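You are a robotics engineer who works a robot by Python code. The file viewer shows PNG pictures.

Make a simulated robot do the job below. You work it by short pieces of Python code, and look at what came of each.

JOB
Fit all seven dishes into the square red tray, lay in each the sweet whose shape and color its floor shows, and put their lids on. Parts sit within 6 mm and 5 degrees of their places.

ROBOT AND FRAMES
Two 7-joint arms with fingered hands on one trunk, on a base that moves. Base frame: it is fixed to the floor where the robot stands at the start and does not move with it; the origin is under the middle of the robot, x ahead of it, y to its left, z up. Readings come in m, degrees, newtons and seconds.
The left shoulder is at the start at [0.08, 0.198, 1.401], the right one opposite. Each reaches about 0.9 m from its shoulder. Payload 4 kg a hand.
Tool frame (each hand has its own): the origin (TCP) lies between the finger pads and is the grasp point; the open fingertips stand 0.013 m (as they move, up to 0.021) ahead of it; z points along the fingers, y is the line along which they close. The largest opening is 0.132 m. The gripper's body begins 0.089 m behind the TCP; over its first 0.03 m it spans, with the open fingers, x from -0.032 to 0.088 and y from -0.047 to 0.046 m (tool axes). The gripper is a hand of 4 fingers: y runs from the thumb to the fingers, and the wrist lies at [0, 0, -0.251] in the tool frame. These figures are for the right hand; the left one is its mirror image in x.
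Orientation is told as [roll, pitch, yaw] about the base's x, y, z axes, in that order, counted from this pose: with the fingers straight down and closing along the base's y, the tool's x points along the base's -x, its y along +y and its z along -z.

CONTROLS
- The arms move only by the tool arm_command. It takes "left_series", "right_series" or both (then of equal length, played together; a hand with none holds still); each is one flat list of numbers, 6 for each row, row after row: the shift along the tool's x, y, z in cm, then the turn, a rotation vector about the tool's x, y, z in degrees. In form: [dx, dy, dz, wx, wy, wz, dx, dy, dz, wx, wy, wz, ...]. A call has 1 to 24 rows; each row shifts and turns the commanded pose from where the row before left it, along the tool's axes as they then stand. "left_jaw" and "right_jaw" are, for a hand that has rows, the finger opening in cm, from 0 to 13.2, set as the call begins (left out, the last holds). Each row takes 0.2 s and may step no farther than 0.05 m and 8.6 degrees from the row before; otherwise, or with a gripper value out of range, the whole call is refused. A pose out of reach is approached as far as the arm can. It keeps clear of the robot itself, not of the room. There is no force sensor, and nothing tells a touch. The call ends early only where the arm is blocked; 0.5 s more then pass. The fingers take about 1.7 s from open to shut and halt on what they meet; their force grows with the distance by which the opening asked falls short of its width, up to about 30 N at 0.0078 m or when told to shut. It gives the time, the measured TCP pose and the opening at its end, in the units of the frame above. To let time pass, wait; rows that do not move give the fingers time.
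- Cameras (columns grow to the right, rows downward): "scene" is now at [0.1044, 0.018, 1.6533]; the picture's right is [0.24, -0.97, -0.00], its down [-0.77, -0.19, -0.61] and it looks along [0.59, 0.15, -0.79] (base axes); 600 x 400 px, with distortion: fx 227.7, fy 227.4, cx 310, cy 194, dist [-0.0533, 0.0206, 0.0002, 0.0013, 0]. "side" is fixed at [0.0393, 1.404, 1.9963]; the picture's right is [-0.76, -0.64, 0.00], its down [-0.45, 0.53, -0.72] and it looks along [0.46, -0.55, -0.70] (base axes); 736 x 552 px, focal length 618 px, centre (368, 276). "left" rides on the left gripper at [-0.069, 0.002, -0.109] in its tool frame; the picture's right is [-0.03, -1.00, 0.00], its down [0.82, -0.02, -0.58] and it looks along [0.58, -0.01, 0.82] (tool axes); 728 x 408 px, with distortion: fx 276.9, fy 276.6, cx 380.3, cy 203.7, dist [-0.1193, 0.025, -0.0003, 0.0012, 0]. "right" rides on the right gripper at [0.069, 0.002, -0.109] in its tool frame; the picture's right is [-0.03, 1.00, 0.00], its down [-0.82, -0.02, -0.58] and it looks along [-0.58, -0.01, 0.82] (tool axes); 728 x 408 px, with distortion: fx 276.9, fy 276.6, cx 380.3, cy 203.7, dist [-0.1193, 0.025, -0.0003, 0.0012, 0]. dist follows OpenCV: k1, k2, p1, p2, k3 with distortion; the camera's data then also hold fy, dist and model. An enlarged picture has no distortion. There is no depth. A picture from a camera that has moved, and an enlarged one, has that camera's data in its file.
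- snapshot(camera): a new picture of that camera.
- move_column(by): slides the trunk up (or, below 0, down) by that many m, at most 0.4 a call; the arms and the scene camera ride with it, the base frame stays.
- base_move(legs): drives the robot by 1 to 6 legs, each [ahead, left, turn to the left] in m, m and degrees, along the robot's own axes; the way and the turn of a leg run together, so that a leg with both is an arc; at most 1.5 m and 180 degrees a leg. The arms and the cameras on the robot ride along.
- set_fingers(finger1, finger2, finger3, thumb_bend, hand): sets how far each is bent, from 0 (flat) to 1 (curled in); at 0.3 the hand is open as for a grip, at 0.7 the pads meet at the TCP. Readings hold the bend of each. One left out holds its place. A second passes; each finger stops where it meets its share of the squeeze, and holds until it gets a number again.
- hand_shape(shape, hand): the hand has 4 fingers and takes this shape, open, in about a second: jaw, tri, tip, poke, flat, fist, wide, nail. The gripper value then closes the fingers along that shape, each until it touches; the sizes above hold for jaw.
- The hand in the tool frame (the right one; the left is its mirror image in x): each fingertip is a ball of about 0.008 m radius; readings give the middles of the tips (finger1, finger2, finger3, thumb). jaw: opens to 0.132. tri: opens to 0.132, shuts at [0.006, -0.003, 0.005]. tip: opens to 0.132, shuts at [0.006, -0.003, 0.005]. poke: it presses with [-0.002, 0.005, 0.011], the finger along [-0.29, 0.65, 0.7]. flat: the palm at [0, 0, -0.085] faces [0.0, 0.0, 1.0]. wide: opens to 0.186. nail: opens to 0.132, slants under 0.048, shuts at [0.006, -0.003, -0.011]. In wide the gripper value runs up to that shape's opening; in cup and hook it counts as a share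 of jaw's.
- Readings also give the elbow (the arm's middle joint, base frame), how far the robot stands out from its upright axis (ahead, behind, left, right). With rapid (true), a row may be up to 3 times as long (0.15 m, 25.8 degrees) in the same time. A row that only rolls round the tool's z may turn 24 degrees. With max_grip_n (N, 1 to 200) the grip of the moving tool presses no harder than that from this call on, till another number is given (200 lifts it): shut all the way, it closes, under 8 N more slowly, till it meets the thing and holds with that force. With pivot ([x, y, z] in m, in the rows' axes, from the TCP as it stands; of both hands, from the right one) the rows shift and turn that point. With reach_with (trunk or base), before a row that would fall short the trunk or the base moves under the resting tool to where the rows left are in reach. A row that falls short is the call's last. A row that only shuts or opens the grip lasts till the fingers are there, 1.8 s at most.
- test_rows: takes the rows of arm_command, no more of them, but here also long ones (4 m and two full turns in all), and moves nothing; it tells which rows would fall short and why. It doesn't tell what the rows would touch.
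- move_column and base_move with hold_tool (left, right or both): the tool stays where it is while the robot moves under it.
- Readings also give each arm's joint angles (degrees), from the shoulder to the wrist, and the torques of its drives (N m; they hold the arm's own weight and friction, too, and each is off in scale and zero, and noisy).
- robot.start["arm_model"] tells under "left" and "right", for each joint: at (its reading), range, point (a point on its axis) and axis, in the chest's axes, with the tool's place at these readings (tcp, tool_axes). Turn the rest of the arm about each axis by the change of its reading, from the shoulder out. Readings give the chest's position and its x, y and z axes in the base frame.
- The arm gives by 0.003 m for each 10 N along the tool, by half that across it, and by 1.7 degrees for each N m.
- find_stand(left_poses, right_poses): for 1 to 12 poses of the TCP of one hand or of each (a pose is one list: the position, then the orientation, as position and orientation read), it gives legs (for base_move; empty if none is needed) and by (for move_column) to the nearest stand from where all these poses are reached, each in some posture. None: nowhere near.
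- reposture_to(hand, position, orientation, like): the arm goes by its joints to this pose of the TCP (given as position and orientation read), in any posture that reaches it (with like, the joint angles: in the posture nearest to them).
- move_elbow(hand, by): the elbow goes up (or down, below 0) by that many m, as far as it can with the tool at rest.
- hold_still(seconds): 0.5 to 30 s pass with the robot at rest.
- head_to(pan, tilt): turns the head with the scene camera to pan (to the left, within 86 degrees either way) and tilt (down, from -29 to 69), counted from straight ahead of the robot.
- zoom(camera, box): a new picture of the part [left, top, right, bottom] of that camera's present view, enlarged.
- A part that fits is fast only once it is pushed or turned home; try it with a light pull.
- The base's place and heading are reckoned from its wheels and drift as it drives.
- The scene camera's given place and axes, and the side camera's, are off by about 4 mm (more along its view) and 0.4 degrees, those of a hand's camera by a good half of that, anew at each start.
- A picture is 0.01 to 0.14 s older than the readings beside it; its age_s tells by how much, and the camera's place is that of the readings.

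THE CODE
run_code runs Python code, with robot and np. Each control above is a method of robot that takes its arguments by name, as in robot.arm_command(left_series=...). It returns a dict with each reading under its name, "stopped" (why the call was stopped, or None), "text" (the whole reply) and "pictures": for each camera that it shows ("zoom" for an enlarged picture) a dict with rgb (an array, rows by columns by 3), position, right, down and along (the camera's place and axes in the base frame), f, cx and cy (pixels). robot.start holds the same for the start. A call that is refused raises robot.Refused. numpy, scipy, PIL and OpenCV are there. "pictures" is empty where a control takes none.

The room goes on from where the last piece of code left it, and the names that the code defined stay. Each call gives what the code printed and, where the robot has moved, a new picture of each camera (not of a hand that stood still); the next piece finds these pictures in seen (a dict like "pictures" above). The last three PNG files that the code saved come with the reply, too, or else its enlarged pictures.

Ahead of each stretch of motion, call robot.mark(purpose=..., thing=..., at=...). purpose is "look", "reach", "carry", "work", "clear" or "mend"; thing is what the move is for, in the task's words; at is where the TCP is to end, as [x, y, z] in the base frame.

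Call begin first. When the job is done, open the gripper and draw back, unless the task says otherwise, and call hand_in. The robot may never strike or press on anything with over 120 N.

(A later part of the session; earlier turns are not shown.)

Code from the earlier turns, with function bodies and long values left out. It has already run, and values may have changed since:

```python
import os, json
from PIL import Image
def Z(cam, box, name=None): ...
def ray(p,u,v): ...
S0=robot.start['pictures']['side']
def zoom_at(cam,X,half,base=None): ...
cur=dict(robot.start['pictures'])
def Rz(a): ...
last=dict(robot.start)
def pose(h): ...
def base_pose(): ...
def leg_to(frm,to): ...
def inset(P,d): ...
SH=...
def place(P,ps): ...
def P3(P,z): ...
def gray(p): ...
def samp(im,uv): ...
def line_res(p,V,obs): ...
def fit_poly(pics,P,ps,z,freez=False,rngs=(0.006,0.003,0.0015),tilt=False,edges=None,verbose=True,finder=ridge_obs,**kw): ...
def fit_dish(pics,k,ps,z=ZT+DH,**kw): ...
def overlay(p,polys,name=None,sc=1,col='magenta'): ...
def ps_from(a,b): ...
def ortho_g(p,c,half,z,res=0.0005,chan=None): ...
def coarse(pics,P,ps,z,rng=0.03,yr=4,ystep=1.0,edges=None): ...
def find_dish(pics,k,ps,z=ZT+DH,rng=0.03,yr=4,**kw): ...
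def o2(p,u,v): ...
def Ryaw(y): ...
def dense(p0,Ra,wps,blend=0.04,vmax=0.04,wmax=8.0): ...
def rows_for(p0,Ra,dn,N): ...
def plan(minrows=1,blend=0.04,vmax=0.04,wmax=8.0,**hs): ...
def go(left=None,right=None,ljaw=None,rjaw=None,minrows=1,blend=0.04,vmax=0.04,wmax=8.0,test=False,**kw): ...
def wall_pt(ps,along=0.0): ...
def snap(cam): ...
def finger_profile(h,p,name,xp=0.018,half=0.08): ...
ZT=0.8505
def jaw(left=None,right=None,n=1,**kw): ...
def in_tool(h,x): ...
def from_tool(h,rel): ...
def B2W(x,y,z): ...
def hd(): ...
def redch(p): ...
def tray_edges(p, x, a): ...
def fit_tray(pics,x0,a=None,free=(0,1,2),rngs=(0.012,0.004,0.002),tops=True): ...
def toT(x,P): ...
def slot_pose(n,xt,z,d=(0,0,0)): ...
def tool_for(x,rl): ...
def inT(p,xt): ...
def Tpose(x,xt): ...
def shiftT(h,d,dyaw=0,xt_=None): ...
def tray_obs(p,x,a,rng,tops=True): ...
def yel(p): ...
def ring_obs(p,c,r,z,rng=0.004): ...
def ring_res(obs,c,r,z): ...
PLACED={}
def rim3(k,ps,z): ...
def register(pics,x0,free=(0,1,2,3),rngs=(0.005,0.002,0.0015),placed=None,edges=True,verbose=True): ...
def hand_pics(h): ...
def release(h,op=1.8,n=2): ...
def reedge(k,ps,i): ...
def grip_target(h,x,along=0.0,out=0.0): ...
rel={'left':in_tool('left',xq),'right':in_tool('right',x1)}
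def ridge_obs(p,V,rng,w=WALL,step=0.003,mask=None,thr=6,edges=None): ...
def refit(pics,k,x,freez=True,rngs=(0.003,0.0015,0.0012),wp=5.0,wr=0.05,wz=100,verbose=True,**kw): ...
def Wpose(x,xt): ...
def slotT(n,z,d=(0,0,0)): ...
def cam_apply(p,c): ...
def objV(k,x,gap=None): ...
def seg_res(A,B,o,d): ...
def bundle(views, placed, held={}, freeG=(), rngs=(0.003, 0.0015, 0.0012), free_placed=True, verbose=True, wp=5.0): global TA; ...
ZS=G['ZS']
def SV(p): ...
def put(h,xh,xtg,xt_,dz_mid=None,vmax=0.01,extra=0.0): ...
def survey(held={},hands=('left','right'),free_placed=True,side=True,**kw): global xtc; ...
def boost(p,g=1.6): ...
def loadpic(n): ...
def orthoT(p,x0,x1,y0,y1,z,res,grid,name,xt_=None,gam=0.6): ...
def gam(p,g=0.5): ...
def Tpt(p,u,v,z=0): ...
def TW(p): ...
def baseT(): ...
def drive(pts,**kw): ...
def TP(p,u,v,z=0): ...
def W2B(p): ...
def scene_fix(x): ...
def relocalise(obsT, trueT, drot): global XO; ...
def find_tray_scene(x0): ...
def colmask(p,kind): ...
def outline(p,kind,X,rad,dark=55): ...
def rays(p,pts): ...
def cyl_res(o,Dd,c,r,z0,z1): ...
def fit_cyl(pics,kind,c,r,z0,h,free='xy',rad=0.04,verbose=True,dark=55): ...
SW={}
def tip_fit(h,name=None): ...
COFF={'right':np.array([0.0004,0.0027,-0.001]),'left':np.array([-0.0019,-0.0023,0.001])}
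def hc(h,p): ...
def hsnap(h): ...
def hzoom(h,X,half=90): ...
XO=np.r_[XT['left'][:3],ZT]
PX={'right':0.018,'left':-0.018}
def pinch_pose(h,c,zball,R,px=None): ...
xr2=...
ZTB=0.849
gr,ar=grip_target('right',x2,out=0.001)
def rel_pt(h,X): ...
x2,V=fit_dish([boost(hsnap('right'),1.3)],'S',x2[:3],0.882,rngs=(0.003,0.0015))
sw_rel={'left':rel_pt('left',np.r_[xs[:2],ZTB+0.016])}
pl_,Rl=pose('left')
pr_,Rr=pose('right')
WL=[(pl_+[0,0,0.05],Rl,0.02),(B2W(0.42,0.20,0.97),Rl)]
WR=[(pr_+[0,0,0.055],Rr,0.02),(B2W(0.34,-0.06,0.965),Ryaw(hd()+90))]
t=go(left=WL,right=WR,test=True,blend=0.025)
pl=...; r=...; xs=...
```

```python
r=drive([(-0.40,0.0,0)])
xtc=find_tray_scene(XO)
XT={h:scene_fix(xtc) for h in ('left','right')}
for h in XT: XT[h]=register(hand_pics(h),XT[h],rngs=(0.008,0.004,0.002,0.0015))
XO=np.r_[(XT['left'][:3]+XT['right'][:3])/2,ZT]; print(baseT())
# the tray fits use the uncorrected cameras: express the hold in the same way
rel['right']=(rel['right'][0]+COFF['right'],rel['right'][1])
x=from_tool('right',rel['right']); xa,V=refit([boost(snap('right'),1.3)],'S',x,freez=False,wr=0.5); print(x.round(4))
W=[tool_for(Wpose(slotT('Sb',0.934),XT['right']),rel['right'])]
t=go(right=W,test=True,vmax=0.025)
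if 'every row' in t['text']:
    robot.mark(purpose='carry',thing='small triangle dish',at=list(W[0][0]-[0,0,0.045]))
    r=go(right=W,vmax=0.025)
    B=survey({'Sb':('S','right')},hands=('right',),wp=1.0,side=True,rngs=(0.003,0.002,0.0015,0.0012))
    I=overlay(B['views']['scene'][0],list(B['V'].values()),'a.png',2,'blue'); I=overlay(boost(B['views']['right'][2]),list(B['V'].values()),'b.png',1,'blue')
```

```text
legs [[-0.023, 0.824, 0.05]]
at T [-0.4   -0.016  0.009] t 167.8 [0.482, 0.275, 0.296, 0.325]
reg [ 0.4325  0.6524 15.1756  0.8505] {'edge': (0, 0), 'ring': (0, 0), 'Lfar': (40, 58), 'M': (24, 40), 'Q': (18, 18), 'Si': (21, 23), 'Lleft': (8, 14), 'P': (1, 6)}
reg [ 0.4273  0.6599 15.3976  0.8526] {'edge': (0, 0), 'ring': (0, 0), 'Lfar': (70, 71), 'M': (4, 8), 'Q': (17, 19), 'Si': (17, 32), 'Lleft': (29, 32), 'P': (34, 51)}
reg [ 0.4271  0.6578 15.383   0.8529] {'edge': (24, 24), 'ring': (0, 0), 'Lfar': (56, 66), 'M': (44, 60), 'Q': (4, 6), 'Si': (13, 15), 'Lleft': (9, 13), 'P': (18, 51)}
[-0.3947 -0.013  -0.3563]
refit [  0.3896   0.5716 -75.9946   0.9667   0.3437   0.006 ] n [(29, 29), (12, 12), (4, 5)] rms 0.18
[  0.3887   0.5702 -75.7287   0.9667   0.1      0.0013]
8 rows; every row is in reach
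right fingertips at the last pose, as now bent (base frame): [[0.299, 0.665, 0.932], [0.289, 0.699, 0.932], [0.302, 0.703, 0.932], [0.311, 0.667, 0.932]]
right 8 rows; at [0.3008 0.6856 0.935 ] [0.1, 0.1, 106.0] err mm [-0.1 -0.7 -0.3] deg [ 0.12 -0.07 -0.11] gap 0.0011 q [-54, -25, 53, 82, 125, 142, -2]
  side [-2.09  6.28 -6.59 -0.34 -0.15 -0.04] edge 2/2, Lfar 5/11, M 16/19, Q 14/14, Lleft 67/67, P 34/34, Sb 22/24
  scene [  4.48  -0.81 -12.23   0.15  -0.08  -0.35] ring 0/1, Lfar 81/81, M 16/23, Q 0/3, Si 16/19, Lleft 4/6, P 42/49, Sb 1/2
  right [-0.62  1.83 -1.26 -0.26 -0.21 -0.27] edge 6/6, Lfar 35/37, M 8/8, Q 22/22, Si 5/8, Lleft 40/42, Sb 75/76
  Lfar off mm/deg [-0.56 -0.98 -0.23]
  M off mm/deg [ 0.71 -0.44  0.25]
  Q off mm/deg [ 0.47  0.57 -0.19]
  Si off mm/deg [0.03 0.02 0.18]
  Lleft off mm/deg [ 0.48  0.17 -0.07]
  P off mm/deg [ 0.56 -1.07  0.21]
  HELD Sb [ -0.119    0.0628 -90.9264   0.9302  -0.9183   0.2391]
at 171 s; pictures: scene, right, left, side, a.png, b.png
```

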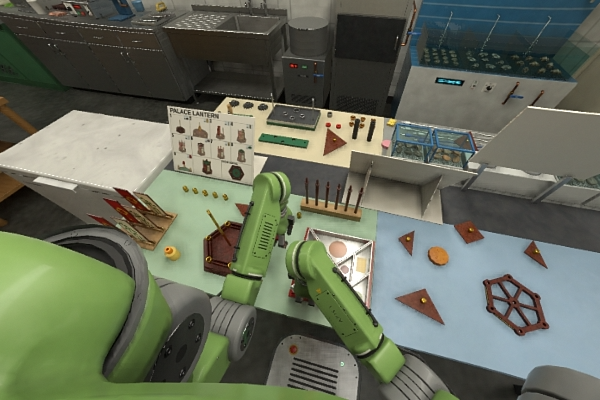

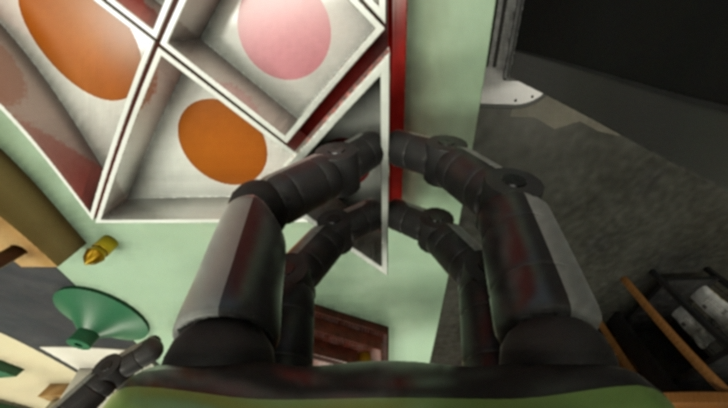

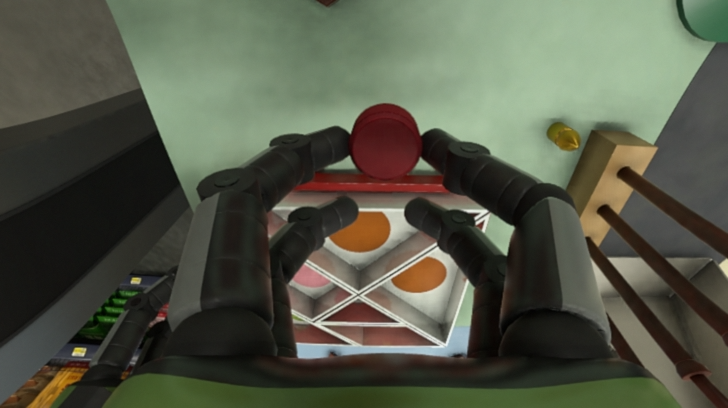

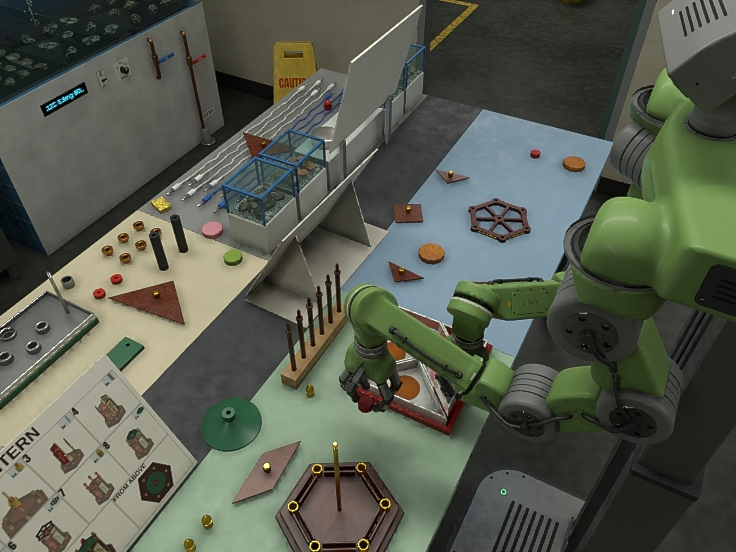

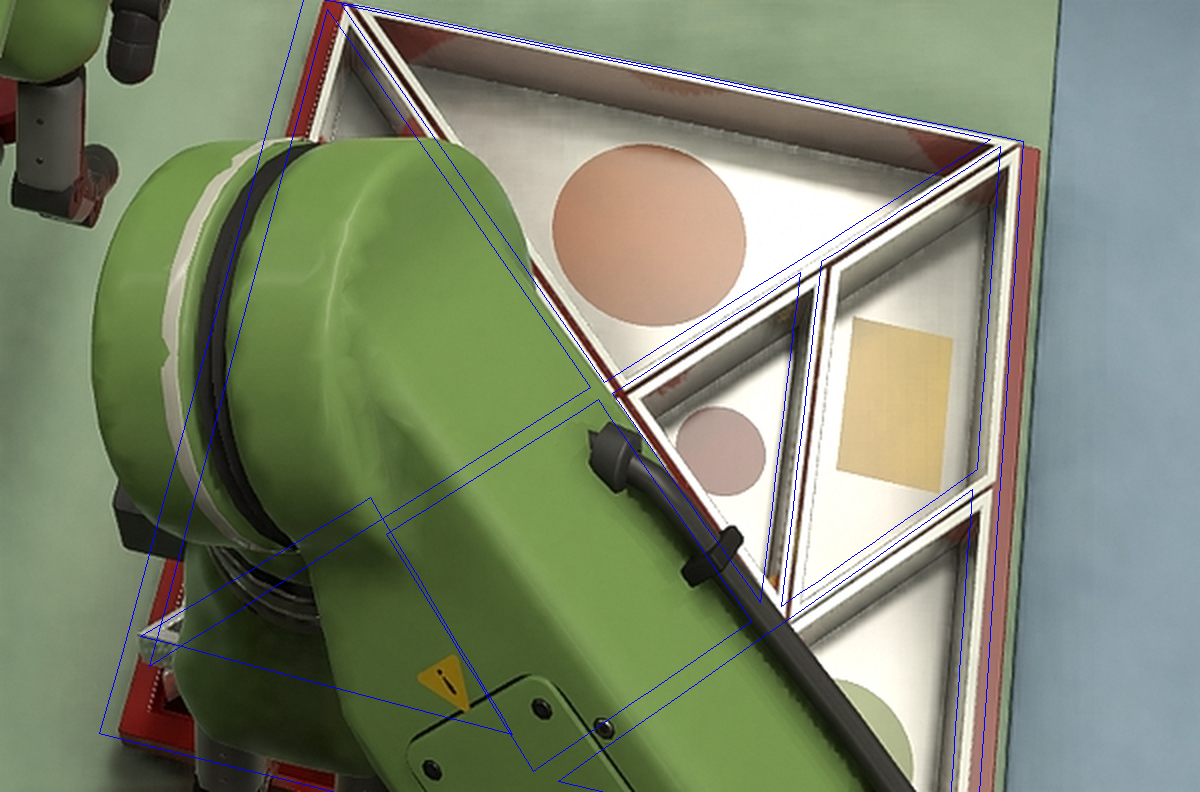

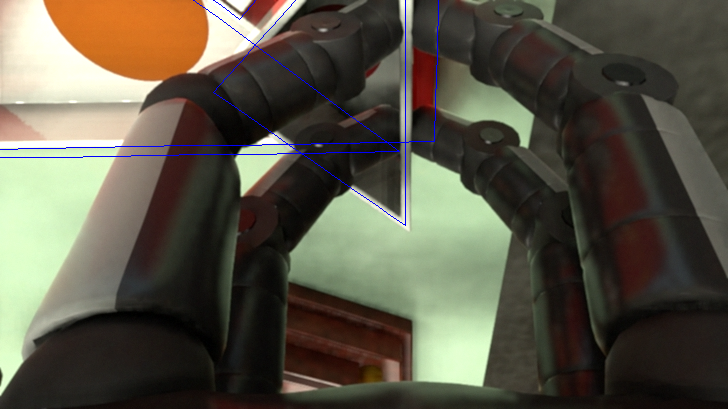

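```python
def coarse_tray(pics,x0,rng=0.02,yr=1.5,ystep=0.5,dz=(0,),placed=None):
    placed=PLACED if placed is None else placed; res=0.0005; half=0.18+rng; k=int(rng/res); best=(-1,None)
    pts=[]
    for n,(kk,ps) in placed.items():
        V=place(inset(SH[kk],0.0025),ps)
        for i in range(len(V)):
            a,b=V[i],V[(i+1)%len(V)];L=np.linalg.norm(b-a);e=(b-a)/L
            for s in np.arange(0.008,L-0.006,0.008): pts.append(np.r_[a+e*s,-e[1]*0.0025,e[0]*0.0025])
    pts=np.array(pts)
    for d in dz:
        GG=[ortho_g(p,x0,half,ZS+x0[3]-ZT+d) for p in pics]
        for dy in np.arange(-yr,yr+.01,ystep):
            Rr=Rz(x0[2]+dy); S=0
            for g,ok,xs,ys in GG:
                def w(c,im): ix=int(round((c[0]-xs[0])/res));iy=int(round((c[1]-ys[0])/res)); return im[ix-k:ix+k+1,iy-k:iy+k+1]
                for q in pts:
                    c=x0[:2]+Rr@q[:2]; nn=Rr@q[2:]; o=w(c,ok)
                    if o.any(): S=S+np.clip(w(c,g)-np.maximum(w(c+nn,g),w(c-nn,g)),0,25)*o
            j=np.unravel_index(np.argmax(S),S.shape)
            if S[j]>best[0]: best=(S[j],np.array([x0[0]+(j[0]-k)*res,x0[1]+(j[1]-k)*res,x0[2]+dy,x0[3]+d]))
    return best[1]
def find_tray_scene(x0,rng=0.04,yr=2.5):
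    snap('scene'); p=zoom_at('scene',np.r_[x0[:2],0.88],65)
    x=coarse_tray([p],np.r_[x0[:3],ZT+0.005],rng,yr); return register([p],x,free=(0,1,2),rngs=(0.002,0.0015))
def find_tray_hand(h,x0,rng=0.015,yr=1.0):
    pics=hand_pics(h); x=coarse_tray(pics,np.r_[x0[:3],0.852],rng,yr,dz=(-0.002,0,0.002)); return register(pics,x,rngs=(0.002,0.0015))
xtc=find_tray_scene(XO)
for h in XT: XT[h]=find_tray_hand(h,scene_fix(xtc))
XO=np.r_[(XT['left'][:3]+XT['right'][:3])/2,ZT]
def survey(held={},hands=('left','right'),free_placed=True,side=True,scene=True,**kw):
    global xtc
    views={}
    if side: views['side']=[SV(zoom_at('side',[0.51,0.66,0.89],85))]
    if scene:
        snap('scene'); c=Wpose(np.r_[0,0,0,0.89,0,0],xtc)[[0,1,3]]; p=zoom_at('scene',c,58); xtc=register([p],xtc,free=(0,1,2),verbose=False,rngs=(0.002,0.0015)); views['scene']=[inT(p,xtc)]
    for h in hands:
        pics=hand_pics(h); XT[h]=register(pics,coarse_tray(pics,XT[h],0.006,0.5),verbose=False,rngs=(0.002,0.0015)); views[h]=[inT(p,XT[h]) for p in pics]
    hh={}
    for n,(k,h) in held.items():
        x=Tpose(from_tool(h,rel[h]),XT[h]); print('  expected',x.round(4))
        x,_=refit([boost(p,1.3) for p in views[h]],k,x,freez=False,wr=0.2,verbose=False); hh[n]=(k,x)
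    B=bundle(views,PLACED,hh,free_placed=free_placed,**kw); B['views']={v:[cam_apply(p,B['cams'][v]) for p in views[v]] for v in views}
    return B
B=survey({'Sb':('S','right')},hands=('right','left'),wp=1.0,side=True,rngs=(0.003,0.002,0.0015,0.0012))
I=overlay(B['views']['scene'][0],list(B['V'].values()),'a.png',2,'blue'); I=overlay(boost(B['views']['right'][0],1.3),list(B['V'].values()),'b.png',2,'blue'); I=overlay(boost(B['views']['side'][0],1.3),list(B['V'].values()),'c.png',2,'blue')
```

```text
reg [ 0.4332  0.6453 15.3965  0.8555] {'edge': (53, 78), 'ring': (0, 0), 'Lfar': (86, 96), 'M': (42, 44), 'Q': (1, 1), 'Si': (49, 49), 'Lleft': (30, 33), 'P': (59, 59)}
reg [ 0.4315  0.6571 15.6084  0.8528] {'edge': (0, 0), 'ring': (0, 0), 'Lfar': (104, 104), 'M': (35, 35), 'Q': (33, 39), 'Si': (55, 56), 'Lleft': (80, 92), 'P': (55, 73)}
reg [ 0.4268  0.6528 15.5157  0.8517] {'edge': (4, 6), 'ring': (0, 0), 'Lfar': (58, 59), 'M': (8, 8), 'Q': (54, 54), 'Si': (5, 5), 'Lleft': (106, 107), 'P': (0, 0)}
  expected [ -0.1185   0.0644 -90.2376   0.9348   0.0987   0.1013]
  side [ 0.57 -0.38  0.51  0.03  0.02  0.  ] edge 2/3, Lfar 10/11, M 18/19, Q 14/14, Lleft 67/67, P 34/34, Sb 23/23
  scene [-1.22 -2.2  -4.41  0.09 -0.2   0.12] edge 73/73, Lfar 95/95, M 40/40, Q 1/2, Si 49/50, Lleft 32/35, P 58/58, Sb 2/2
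  right [-0.29  0.26 -0.88 -0.08 -0.24  0.05] edge 7/7, Lfar 58/58, M 6/6, Q 54/54, Si 6/6, Lleft 104/105, Sb 75/76
  left [ 0.53 -0.11  1.67  0.26  0.19  0.04] Lfar 104/104, M 35/35, Q 39/39, Si 56/56, Lleft 90/91, P 79/79
  Lfar off mm/deg [ 0.29 -0.92  0.19]
  M off mm/deg [ 0.83  0.33 -0.22]
  Q off mm/deg [ 1.01 -0.07 -0.16]
  Si off mm/deg [ 0.83 -1.06  0.47]
  Lleft off mm/deg [ 0.64 -0.25  0.17]
  P off mm/deg [ 0.45 -0.39  0.35]
  HELD Sb [ -0.1192   0.0647 -90.544    0.935   -0.6377   0.2932]
at 171 s; pictures: a.png, b.png, c.png
```

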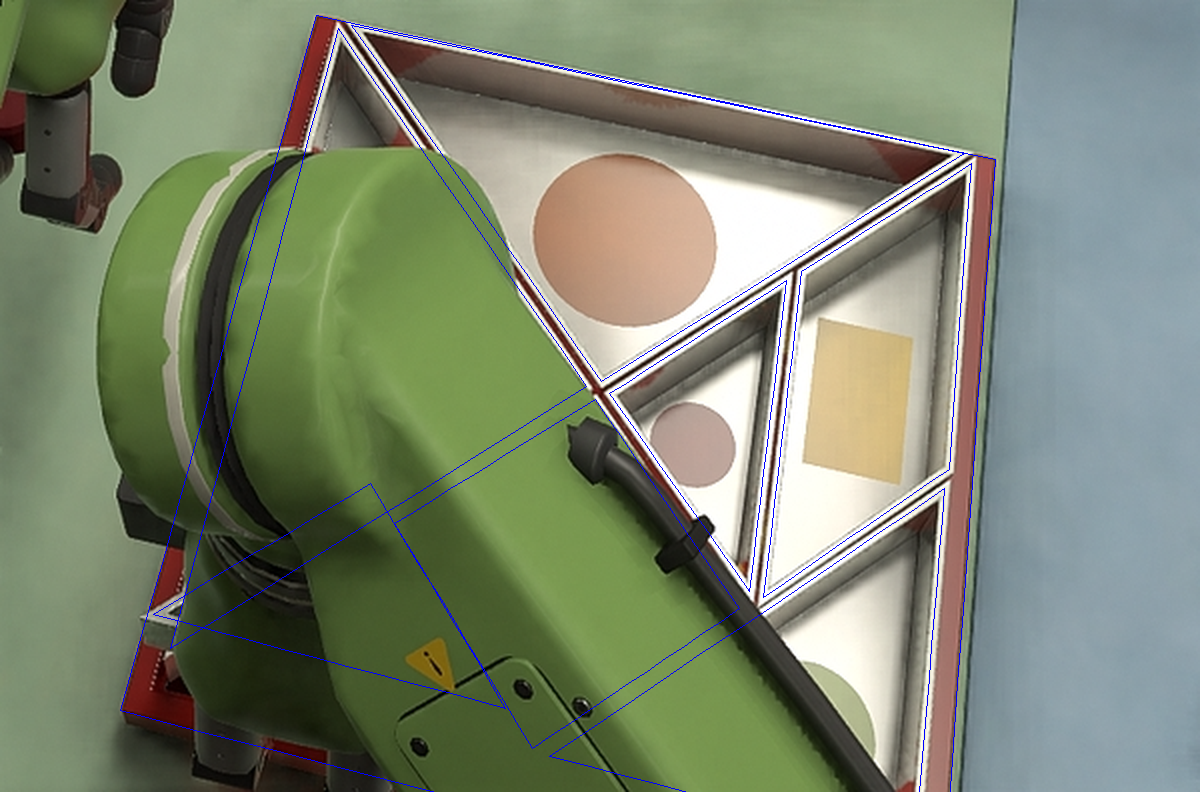

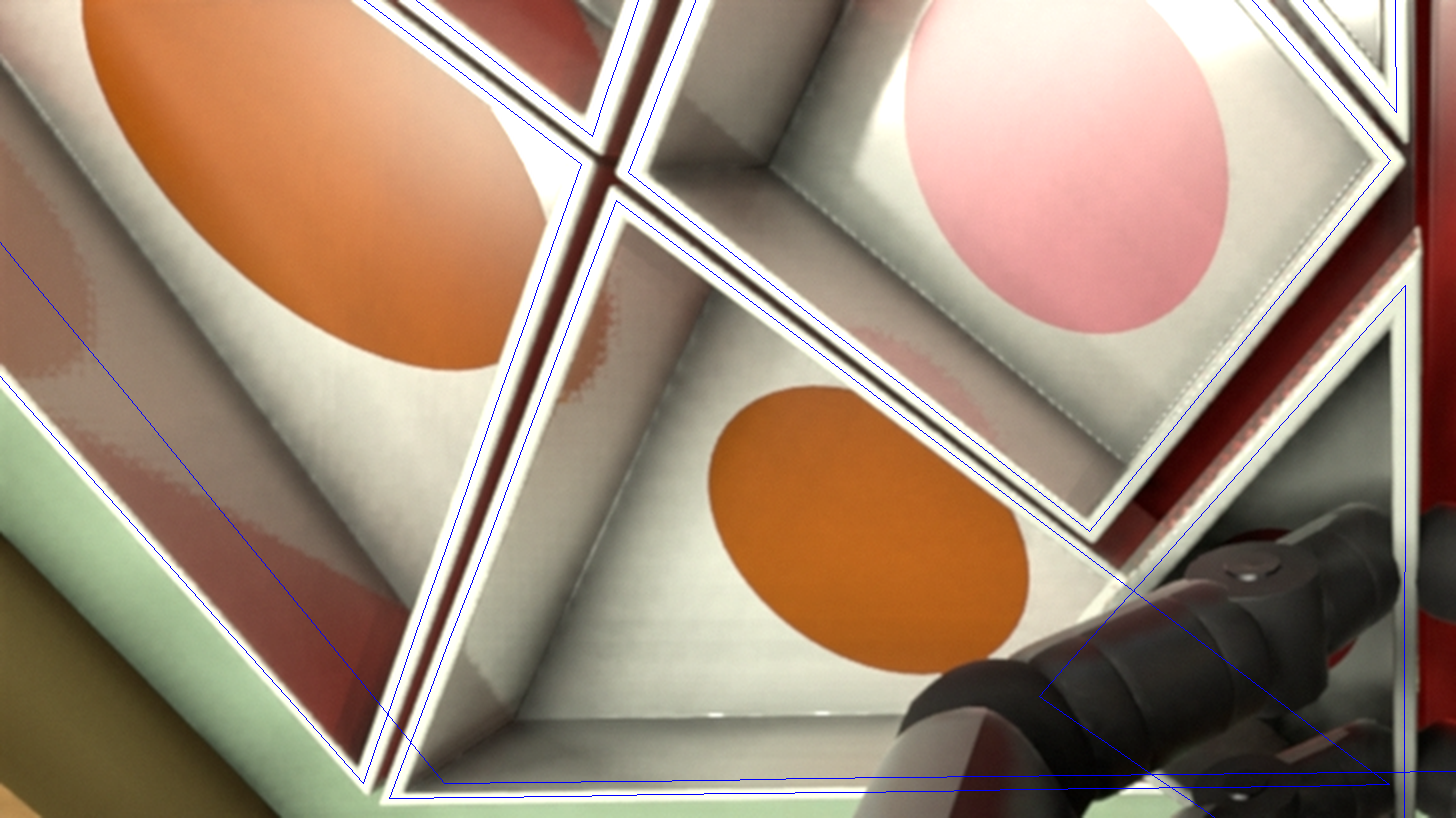

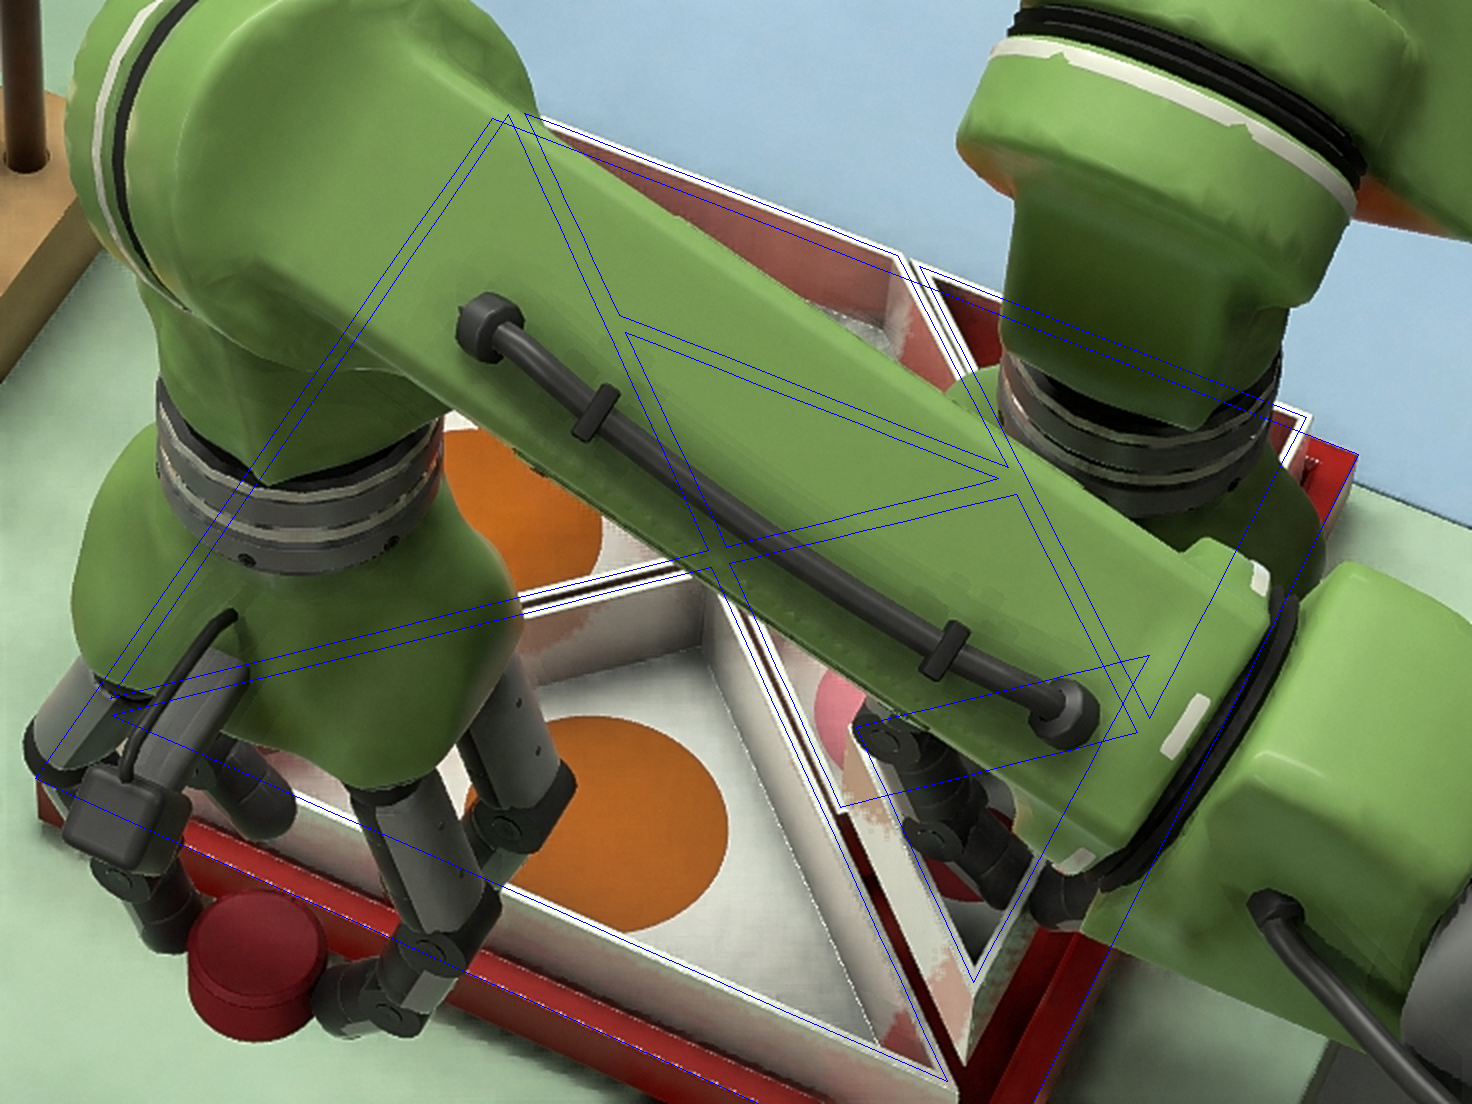

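```python
PLACED.update(B['placed'])
r=put('right',B['held']['Sb'],slotT('Sb',ZS,(0.0004,-0.0005,0)),XT['right'],vmax=0.009)
B=survey({'Sb':('S','right')},hands=('right',),wp=1.0,side=True)
I=overlay(boost(B['views']['side'][0],1.3),list(B['V'].values()),'c.png',1,'blue')
```

```text
right 8 rows; at [0.3021 0.6791 0.8901] [-0.5, 0.6, 106.8] err mm [ 0.3 -1.4  0.6] deg [-0.2  -0.03  0.26] gap 0.0011 q [-54, -23, 44, 83, 132, 131, 4]
dtorque [-0.1  0.5 -1.  -0.   0.1 -0.2  0. ]
  expected [ -0.1211   0.0583 -89.6004   0.8888  -0.0288  -0.196 ]
  side [-0.34 -0.74  0.    0.04 -0.04 -0.  ] edge 2/2, Lfar 10/10, M 22/22, Q 14/14, Lleft 73/73, P 38/38, Sb 30/31
  scene [ 0.55 -2.83 -3.97  0.16 -0.07  0.05] edge 82/83, Lfar 106/106, M 43/43, Q 21/21, Si 49/50, Lleft 67/70, P 60/60, Sb 3/4
  right [-0.69  0.72 -0.49 -0.23 -0.34 -0.13] edge 7/8, Lfar 31/31, M 8/8, Q 60/61, Si 6/6, Lleft 69/69, Sb 81/82
  Lfar off mm/deg [ 0.22 -1.18  0.16]
  M off mm/deg [ 0.84  0.34 -0.15]
  Q off mm/deg [ 1.09 -0.11 -0.01]
  Si off mm/deg [ 0.98 -1.14  0.5 ]
  Lleft off mm/deg [ 0.76 -0.34  0.1 ]
  P off mm/deg [ 0.47 -0.38  0.33]
  HELD Sb [ -0.1189   0.0588 -89.9644   0.8897   0.359   -0.1826]
at 173 s; pictures: scene, right, side, c.png
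```

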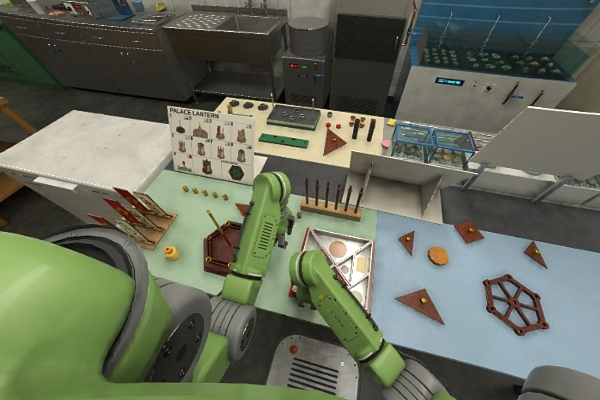

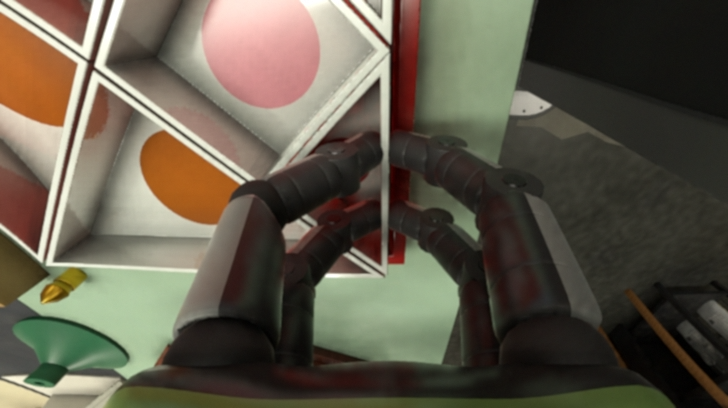

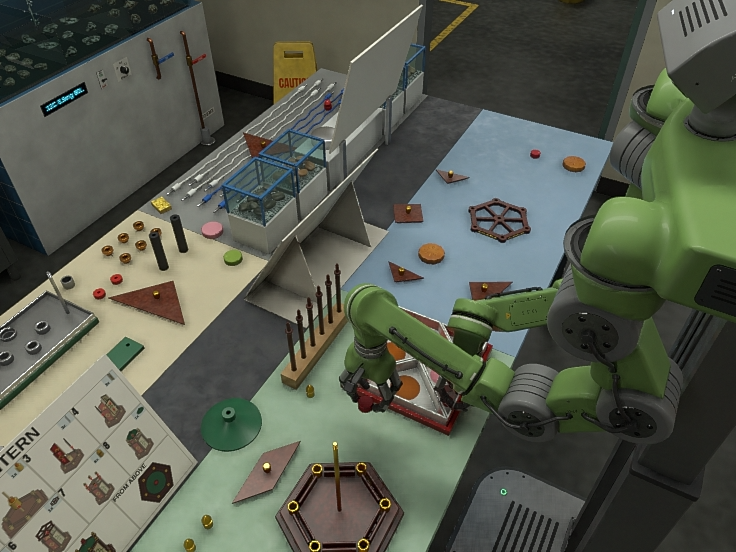

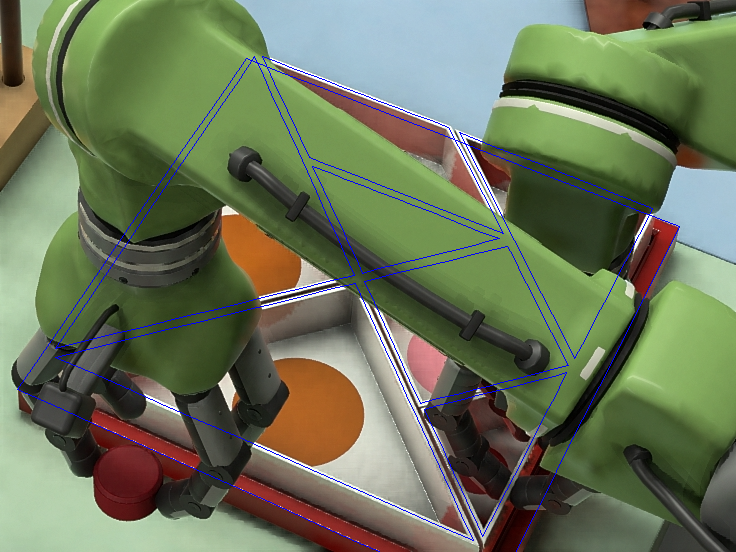

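```python
PLACED.update(B['placed']); PLACED['Sb']=('S',B['held']['Sb'][:3])
def camtool(h):
    sg=1 if h=='right' else -1; p=dict(cur[h]); P0,R=pose(h)
    p['position']=R.T@(p['position']-P0)-COFF[h]
    for k in ('right','down','along'): p[k]=R.T@p[k]
    return p
snap('left'); CL=camtool('left')
def onx(p,u,v,x): o,d=ray(p,u,v); return ((o+d*(x-o[0])/d[0])*1000).round(1)
print('gap46 DIP',onx(CL,266,143,-0.027),onx(CL,487,151,-0.027),'PIP',onx(CL,204,184,-0.029))
print('gap27 DIP',onx(CL,289,140,-0.027),onx(CL,466,150,-0.027),'PIP',onx(CL,226,181,-0.029))
print('gap16 DIP',onx(CL,299,139,-0.027),onx(CL,455,148,-0.027),'PIP',onx(CL,232,179,-0.029))
print('gap0 DIP',onx(CL,322,139,-0.027),onx(CL,434,147,-0.027),'PIP',onx(CL,255,177,-0.029))
print('gap132 DIP',onx(CL,201,147,-0.027),onx(CL,569,156,-0.027),'PIP',onx(CL,178,192,-0.029))
gam(loadpic('001_left'),0.6).crop((140,110,340,240)).resize((1000,650),Image.LANCZOS).save('a.png')
n=[f for f in sorted(os.listdir('pics')) if f.endswith('_left.png')]; print(n[-22:])
```

```text
gap46 DIP [-27.   45.6 -14.5] [-27.  -36.4 -17.2] PIP [-29.   51.6 -47.6]
gap27 DIP [-27.   37.6 -11.5] [-27.  -28.5 -17.1] PIP [-29.   45.9 -45.8]
gap16 DIP [-27.   34.  -10.5] [-27.  -24.7 -15.6] PIP [-29.   44.6 -44.7]
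gap0 DIP [-27.   25.1 -10.2] [-27.  -16.9 -15.4] PIP [-29.   38.3 -43.4]
gap132 DIP [-27.   69.8 -18.1] [-27.  -69.  -18.2] PIP [-29.   56.9 -51.8]
['268_left.png', '272_left.png', '277_left.png', '281_left.png', '292_left.png', '302_left.png', '307_left.png', '311_left.png', '323_left.png', '329_left.png', '331_left.png', '333_left.png', '337_left.png', '339_left.png', '343_left.png', '345_left.png', '349_left.png', '367_left.png', '370_left.png', '385_left.png', '397_left.png', '398_left.png']
at 173 s; pictures: a.png
```

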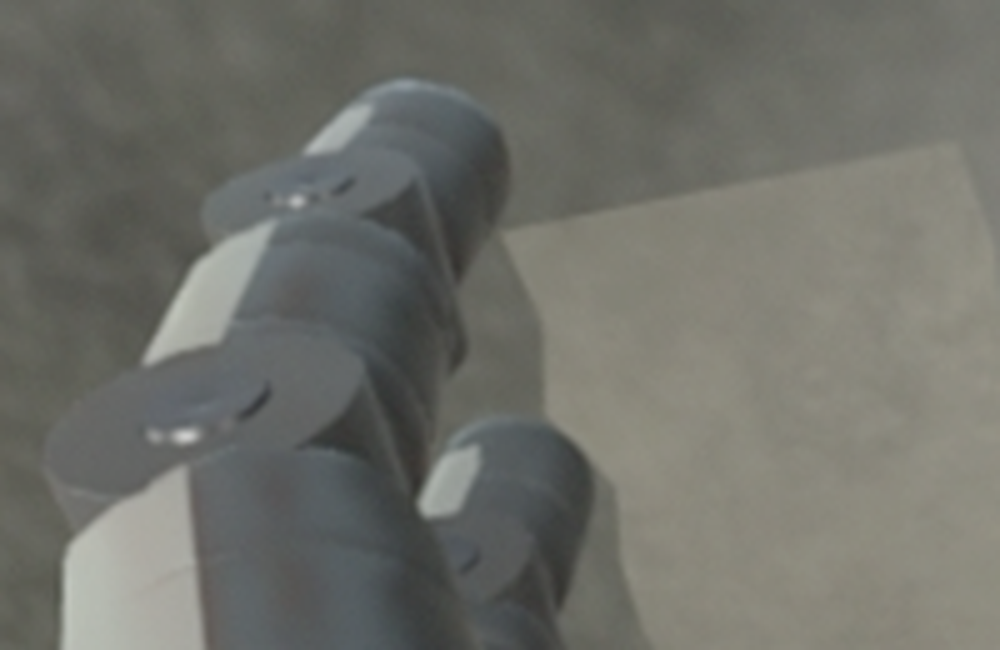

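```python
def hand_pics(h):
    p=snap(h); return [hc(h,Z(h,b)) for b in ([0,0,400,224],[328,0,728,224],[164,140,564,364])]
XT['left']=find_tray_hand('left',XT['left'],0.008,0.5); XT['right']=find_tray_hand('right',XT['right'],0.008,0.5)
INC={'L':(0,0.0497),'M':(0,0.03515),'S':(0,0.02485),'Q':(0,0.04243),'P':(-0.03,0.03)}
def markT(n): k,ps=PLACED[n]; return place([INC[k]],ps)[0]
def TtoW(h,c,z): x=XT[h]; return np.r_[x[:2]+Rz(x[2])@np.array(c[:2]),z+x[3]-ZT]
print({n:markT(n).round(4).tolist() for n in PLACED})
m2=fit_cyl([SV(zoom_at('side',[0.73,0.32,0.86],61,S0))],'orange',(0.125,-0.36),0.0345,0.85,0.0155,dark=0); SW['moon2']=m2
robot.mark(purpose='clear',thing='small triangle dish',at=list(TtoW('right',m2,0.9)))
release('right',1.0)
pr_,Rr=pose('right'); Rm=Ryaw(XT['right'][2]); Rl=Ryaw(XT['left'][2]+90)
pm=pinch_pose('right',TtoW('right',m2,0),0.90,Rm)
WR=[(pr_+[0,0,0.05],Rr,0.03),(pm[0]+[0,0,0.04],Rm),pm+(0.03,)]
tl=TtoW('left',markT('Si'),ZS+0.025)-Rl@sw_rel['left']; pl_,_=pose('left')
WL=[(pl_+(tl-pl_)*0.15,Rl,0.006),(tl+[0,0,0.02],Rl),(tl,Rl,0.02)]
t=go(left=WL,right=WR,test=True); print(W2B(pm[0]))
```

```text
reg [ 0.4296  0.6546 15.5596  0.8538] {'edge': (0, 0), 'ring': (0, 0), 'Lfar': (106, 106), 'M': (31, 32), 'Q': (36, 41), 'Si': (56, 56), 'Lleft': (84, 95), 'P': (50, 69), 'Sb': (0, 0)}
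reg [ 0.4307  0.6539 15.3538  0.8519] {'edge': (7, 7), 'ring': (0, 0), 'Lfar': (31, 31), 'M': (9, 9), 'Q': (42, 57), 'Si': (6, 6), 'Lleft': (71, 71), 'P': (0, 0), 'Sb': (80, 81)}
{'Lfar': [0.0705, -0.0013], 'M': [-0.0841, -0.0844], 'Q': [-0.0589, -0.0001], 'Si': [0.0008, -0.0363], 'Lleft': [0.0008, 0.07], 'P': [0.0303, -0.0905], 'Sb': [-0.094, 0.0588]}
orange [ 0.129  -0.3634  0.0345  0.85    0.0155] inl 113/139
released 0.0108
19 rows; every row is in reach
left fingertips at the last pose, as now bent (base frame): [[0.421, 0.613, 0.912], [0.431, 0.579, 0.912], [0.471, 0.59, 0.912], [0.464, 0.626, 0.912]]
right fingertips at the last pose, as now bent (base frame): [[0.647, 0.347, 0.9], [0.682, 0.356, 0.9], [0.688, 0.336, 0.899], [0.652, 0.326, 0.899]]
[ 0.5453 -0.3518]
at 174 s; pictures: scene, right, side, 405_zoom.png, 406_zoom.png, 407_zoom.png
```

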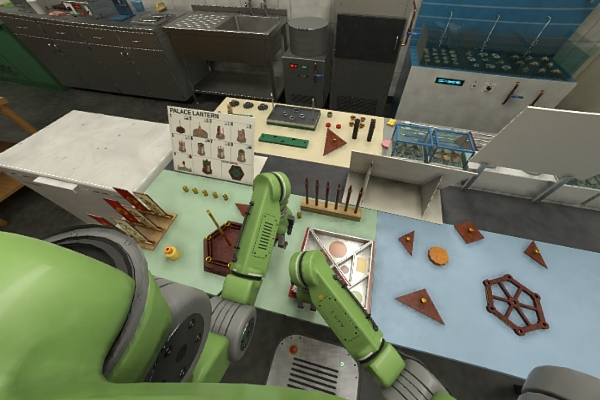

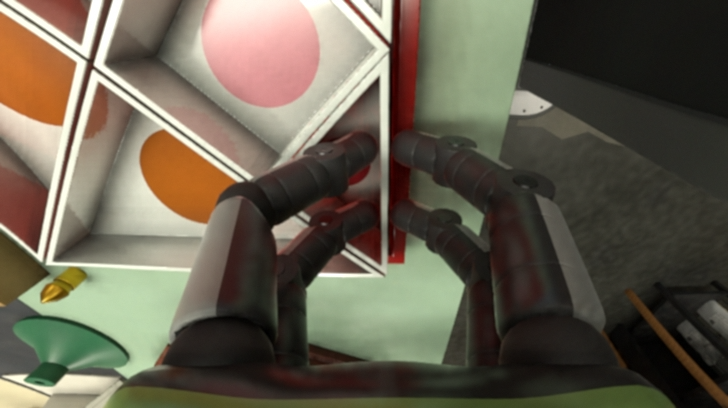

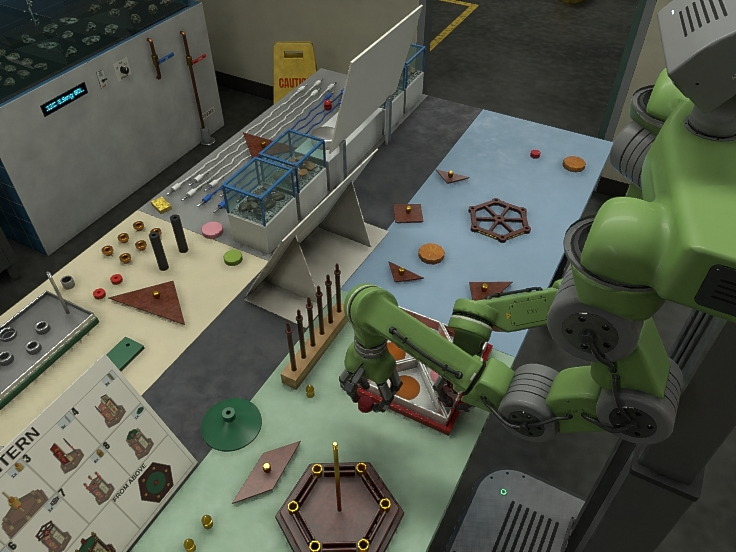

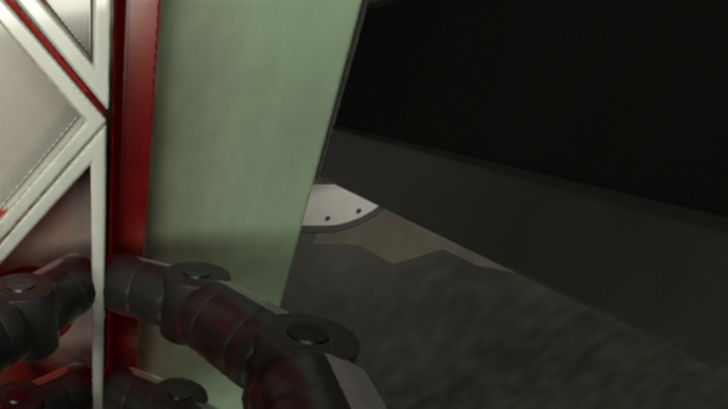

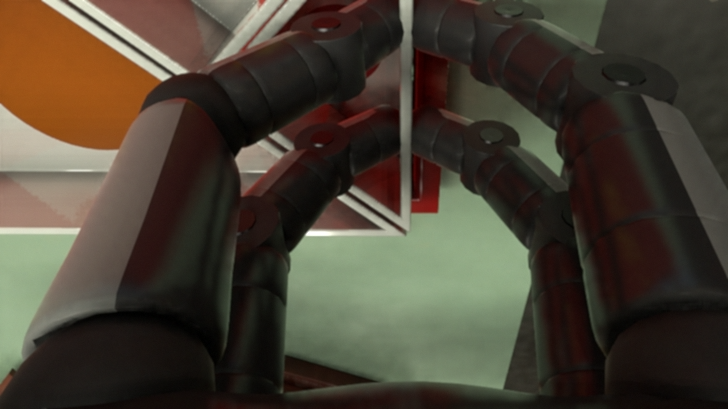

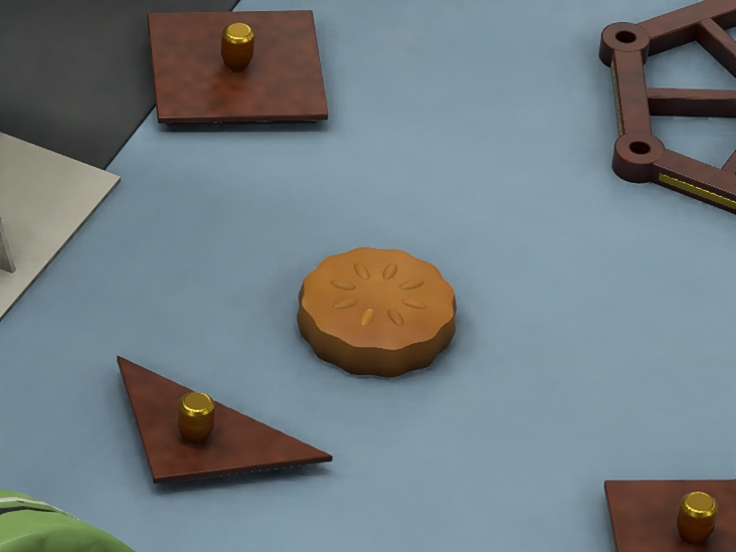

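```python
r=go(right=[(pr_+[0,0,0.04],Rr)],vmax=0.03)
robot.mark(purpose='carry',thing='red sweet',at=list(tl-[0,0,0.012]))
pl_,_=pose('left')
WR=[(pm[0]+[0,0,0.04],Rm),pm+(0.03,)]
WL=[(pl_+(tl-pl_)*0.1,Rl,0.008),(tl+[0,0,0.02],Rl),(tl,Rl,0.02)]
r=go(left=WL,right=WR,rjaw=8.6)
B=survey(hands=('left',),side=True); PLACED.update(B['placed'])
def held_sweetT(h): p,R=pose(h); X=p+R@sw_rel[h]; return np.r_[toT(XT[h],X),X[2]-XT[h][3]+ZT]
print(held_sweetT('left'),markT('Si'))
def circ(c,r,z,n=32): a=np.linspace(0,2*np.pi,n,endpoint=False); return np.c_[c[0]+r*np.cos(a),c[1]+r*np.sin(a),np.full(n,z)]
X=held_sweetT('left'); lv=cam_apply(inT(hzoom('left',pose('left')[0]+pose('left')[1]@sw_rel['left'],130),XT['left']),B['cams']['left'])
overlay(boost(lv,1.3),list(B['V'].values())+[circ(X,0.016,X[2]-0.001),circ(X,0.016,X[2]-0.016)],'a.png',2,'blue');
```

```text
right 2 rows; at [0.3011 0.6773 0.9294] [-0.6, 0.5, 106.8] err mm [-0.8 -2.1 -0.8] deg [0.1  0.03 0.  ] gap 0.0095 q [-54, -26, 51, 84, 125, 140, -2]
left 17 rows; at [0.4459 0.6018 0.9175] [0.1, -0.1, 105.4] err mm [-0.4 -1.   0. ] deg [ 0.07  0.12 -0.16] gap 0.0269 q [-37, -12, 48, 69, 131, 133, -12]
right 17 rows; at [0.6691 0.3437 0.9057] [0.2, 0.2, 15.1] err mm [0.4 1.3 0.7] deg [ 0.14  0.25 -0.25] gap 0.0848 q [18, 16, 26, 58, 136, 125, 28]
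  side [-0.51 -0.03 -1.53 -0.02 -0.06 -0.02] edge 60/60, Lfar 114/114, M 36/36, Q 61/61, Si 29/29, Lleft 128/128, P 31/32, Sb 56/56
  scene [-1.05 -2.83 -4.14  0.16 -0.15  0.1 ] edge 81/81, Lfar 39/39, M 62/62, Q 29/29, Si 15/17, Lleft 55/58, P 25/29, Sb 10/11
  left [ 0.68 -0.59 -0.14  0.15  0.26  0.04] Lfar 32/32, M 61/61, Q 47/49, Si 32/33, Lleft 7/13, P 24/24, Sb 8/8
  Lfar off mm/deg [ 0.01 -1.24  0.19]
  M off mm/deg [ 0.65  0.29 -0.2 ]
  Q off mm/deg [ 0.86 -0.1  -0.09]
  Si off mm/deg [ 0.69 -1.24  0.39]
  Lleft off mm/deg [ 0.58 -0.35  0.13]
  P off mm/deg [-0.02 -0.49  0.24]
  Sb off mm/deg [ 1.17 -1.23  0.38]
[ 0.     -0.0347  0.9162] [ 0.0005 -0.0364]
at 179 s; pictures: scene, right, left, side, a.png
```

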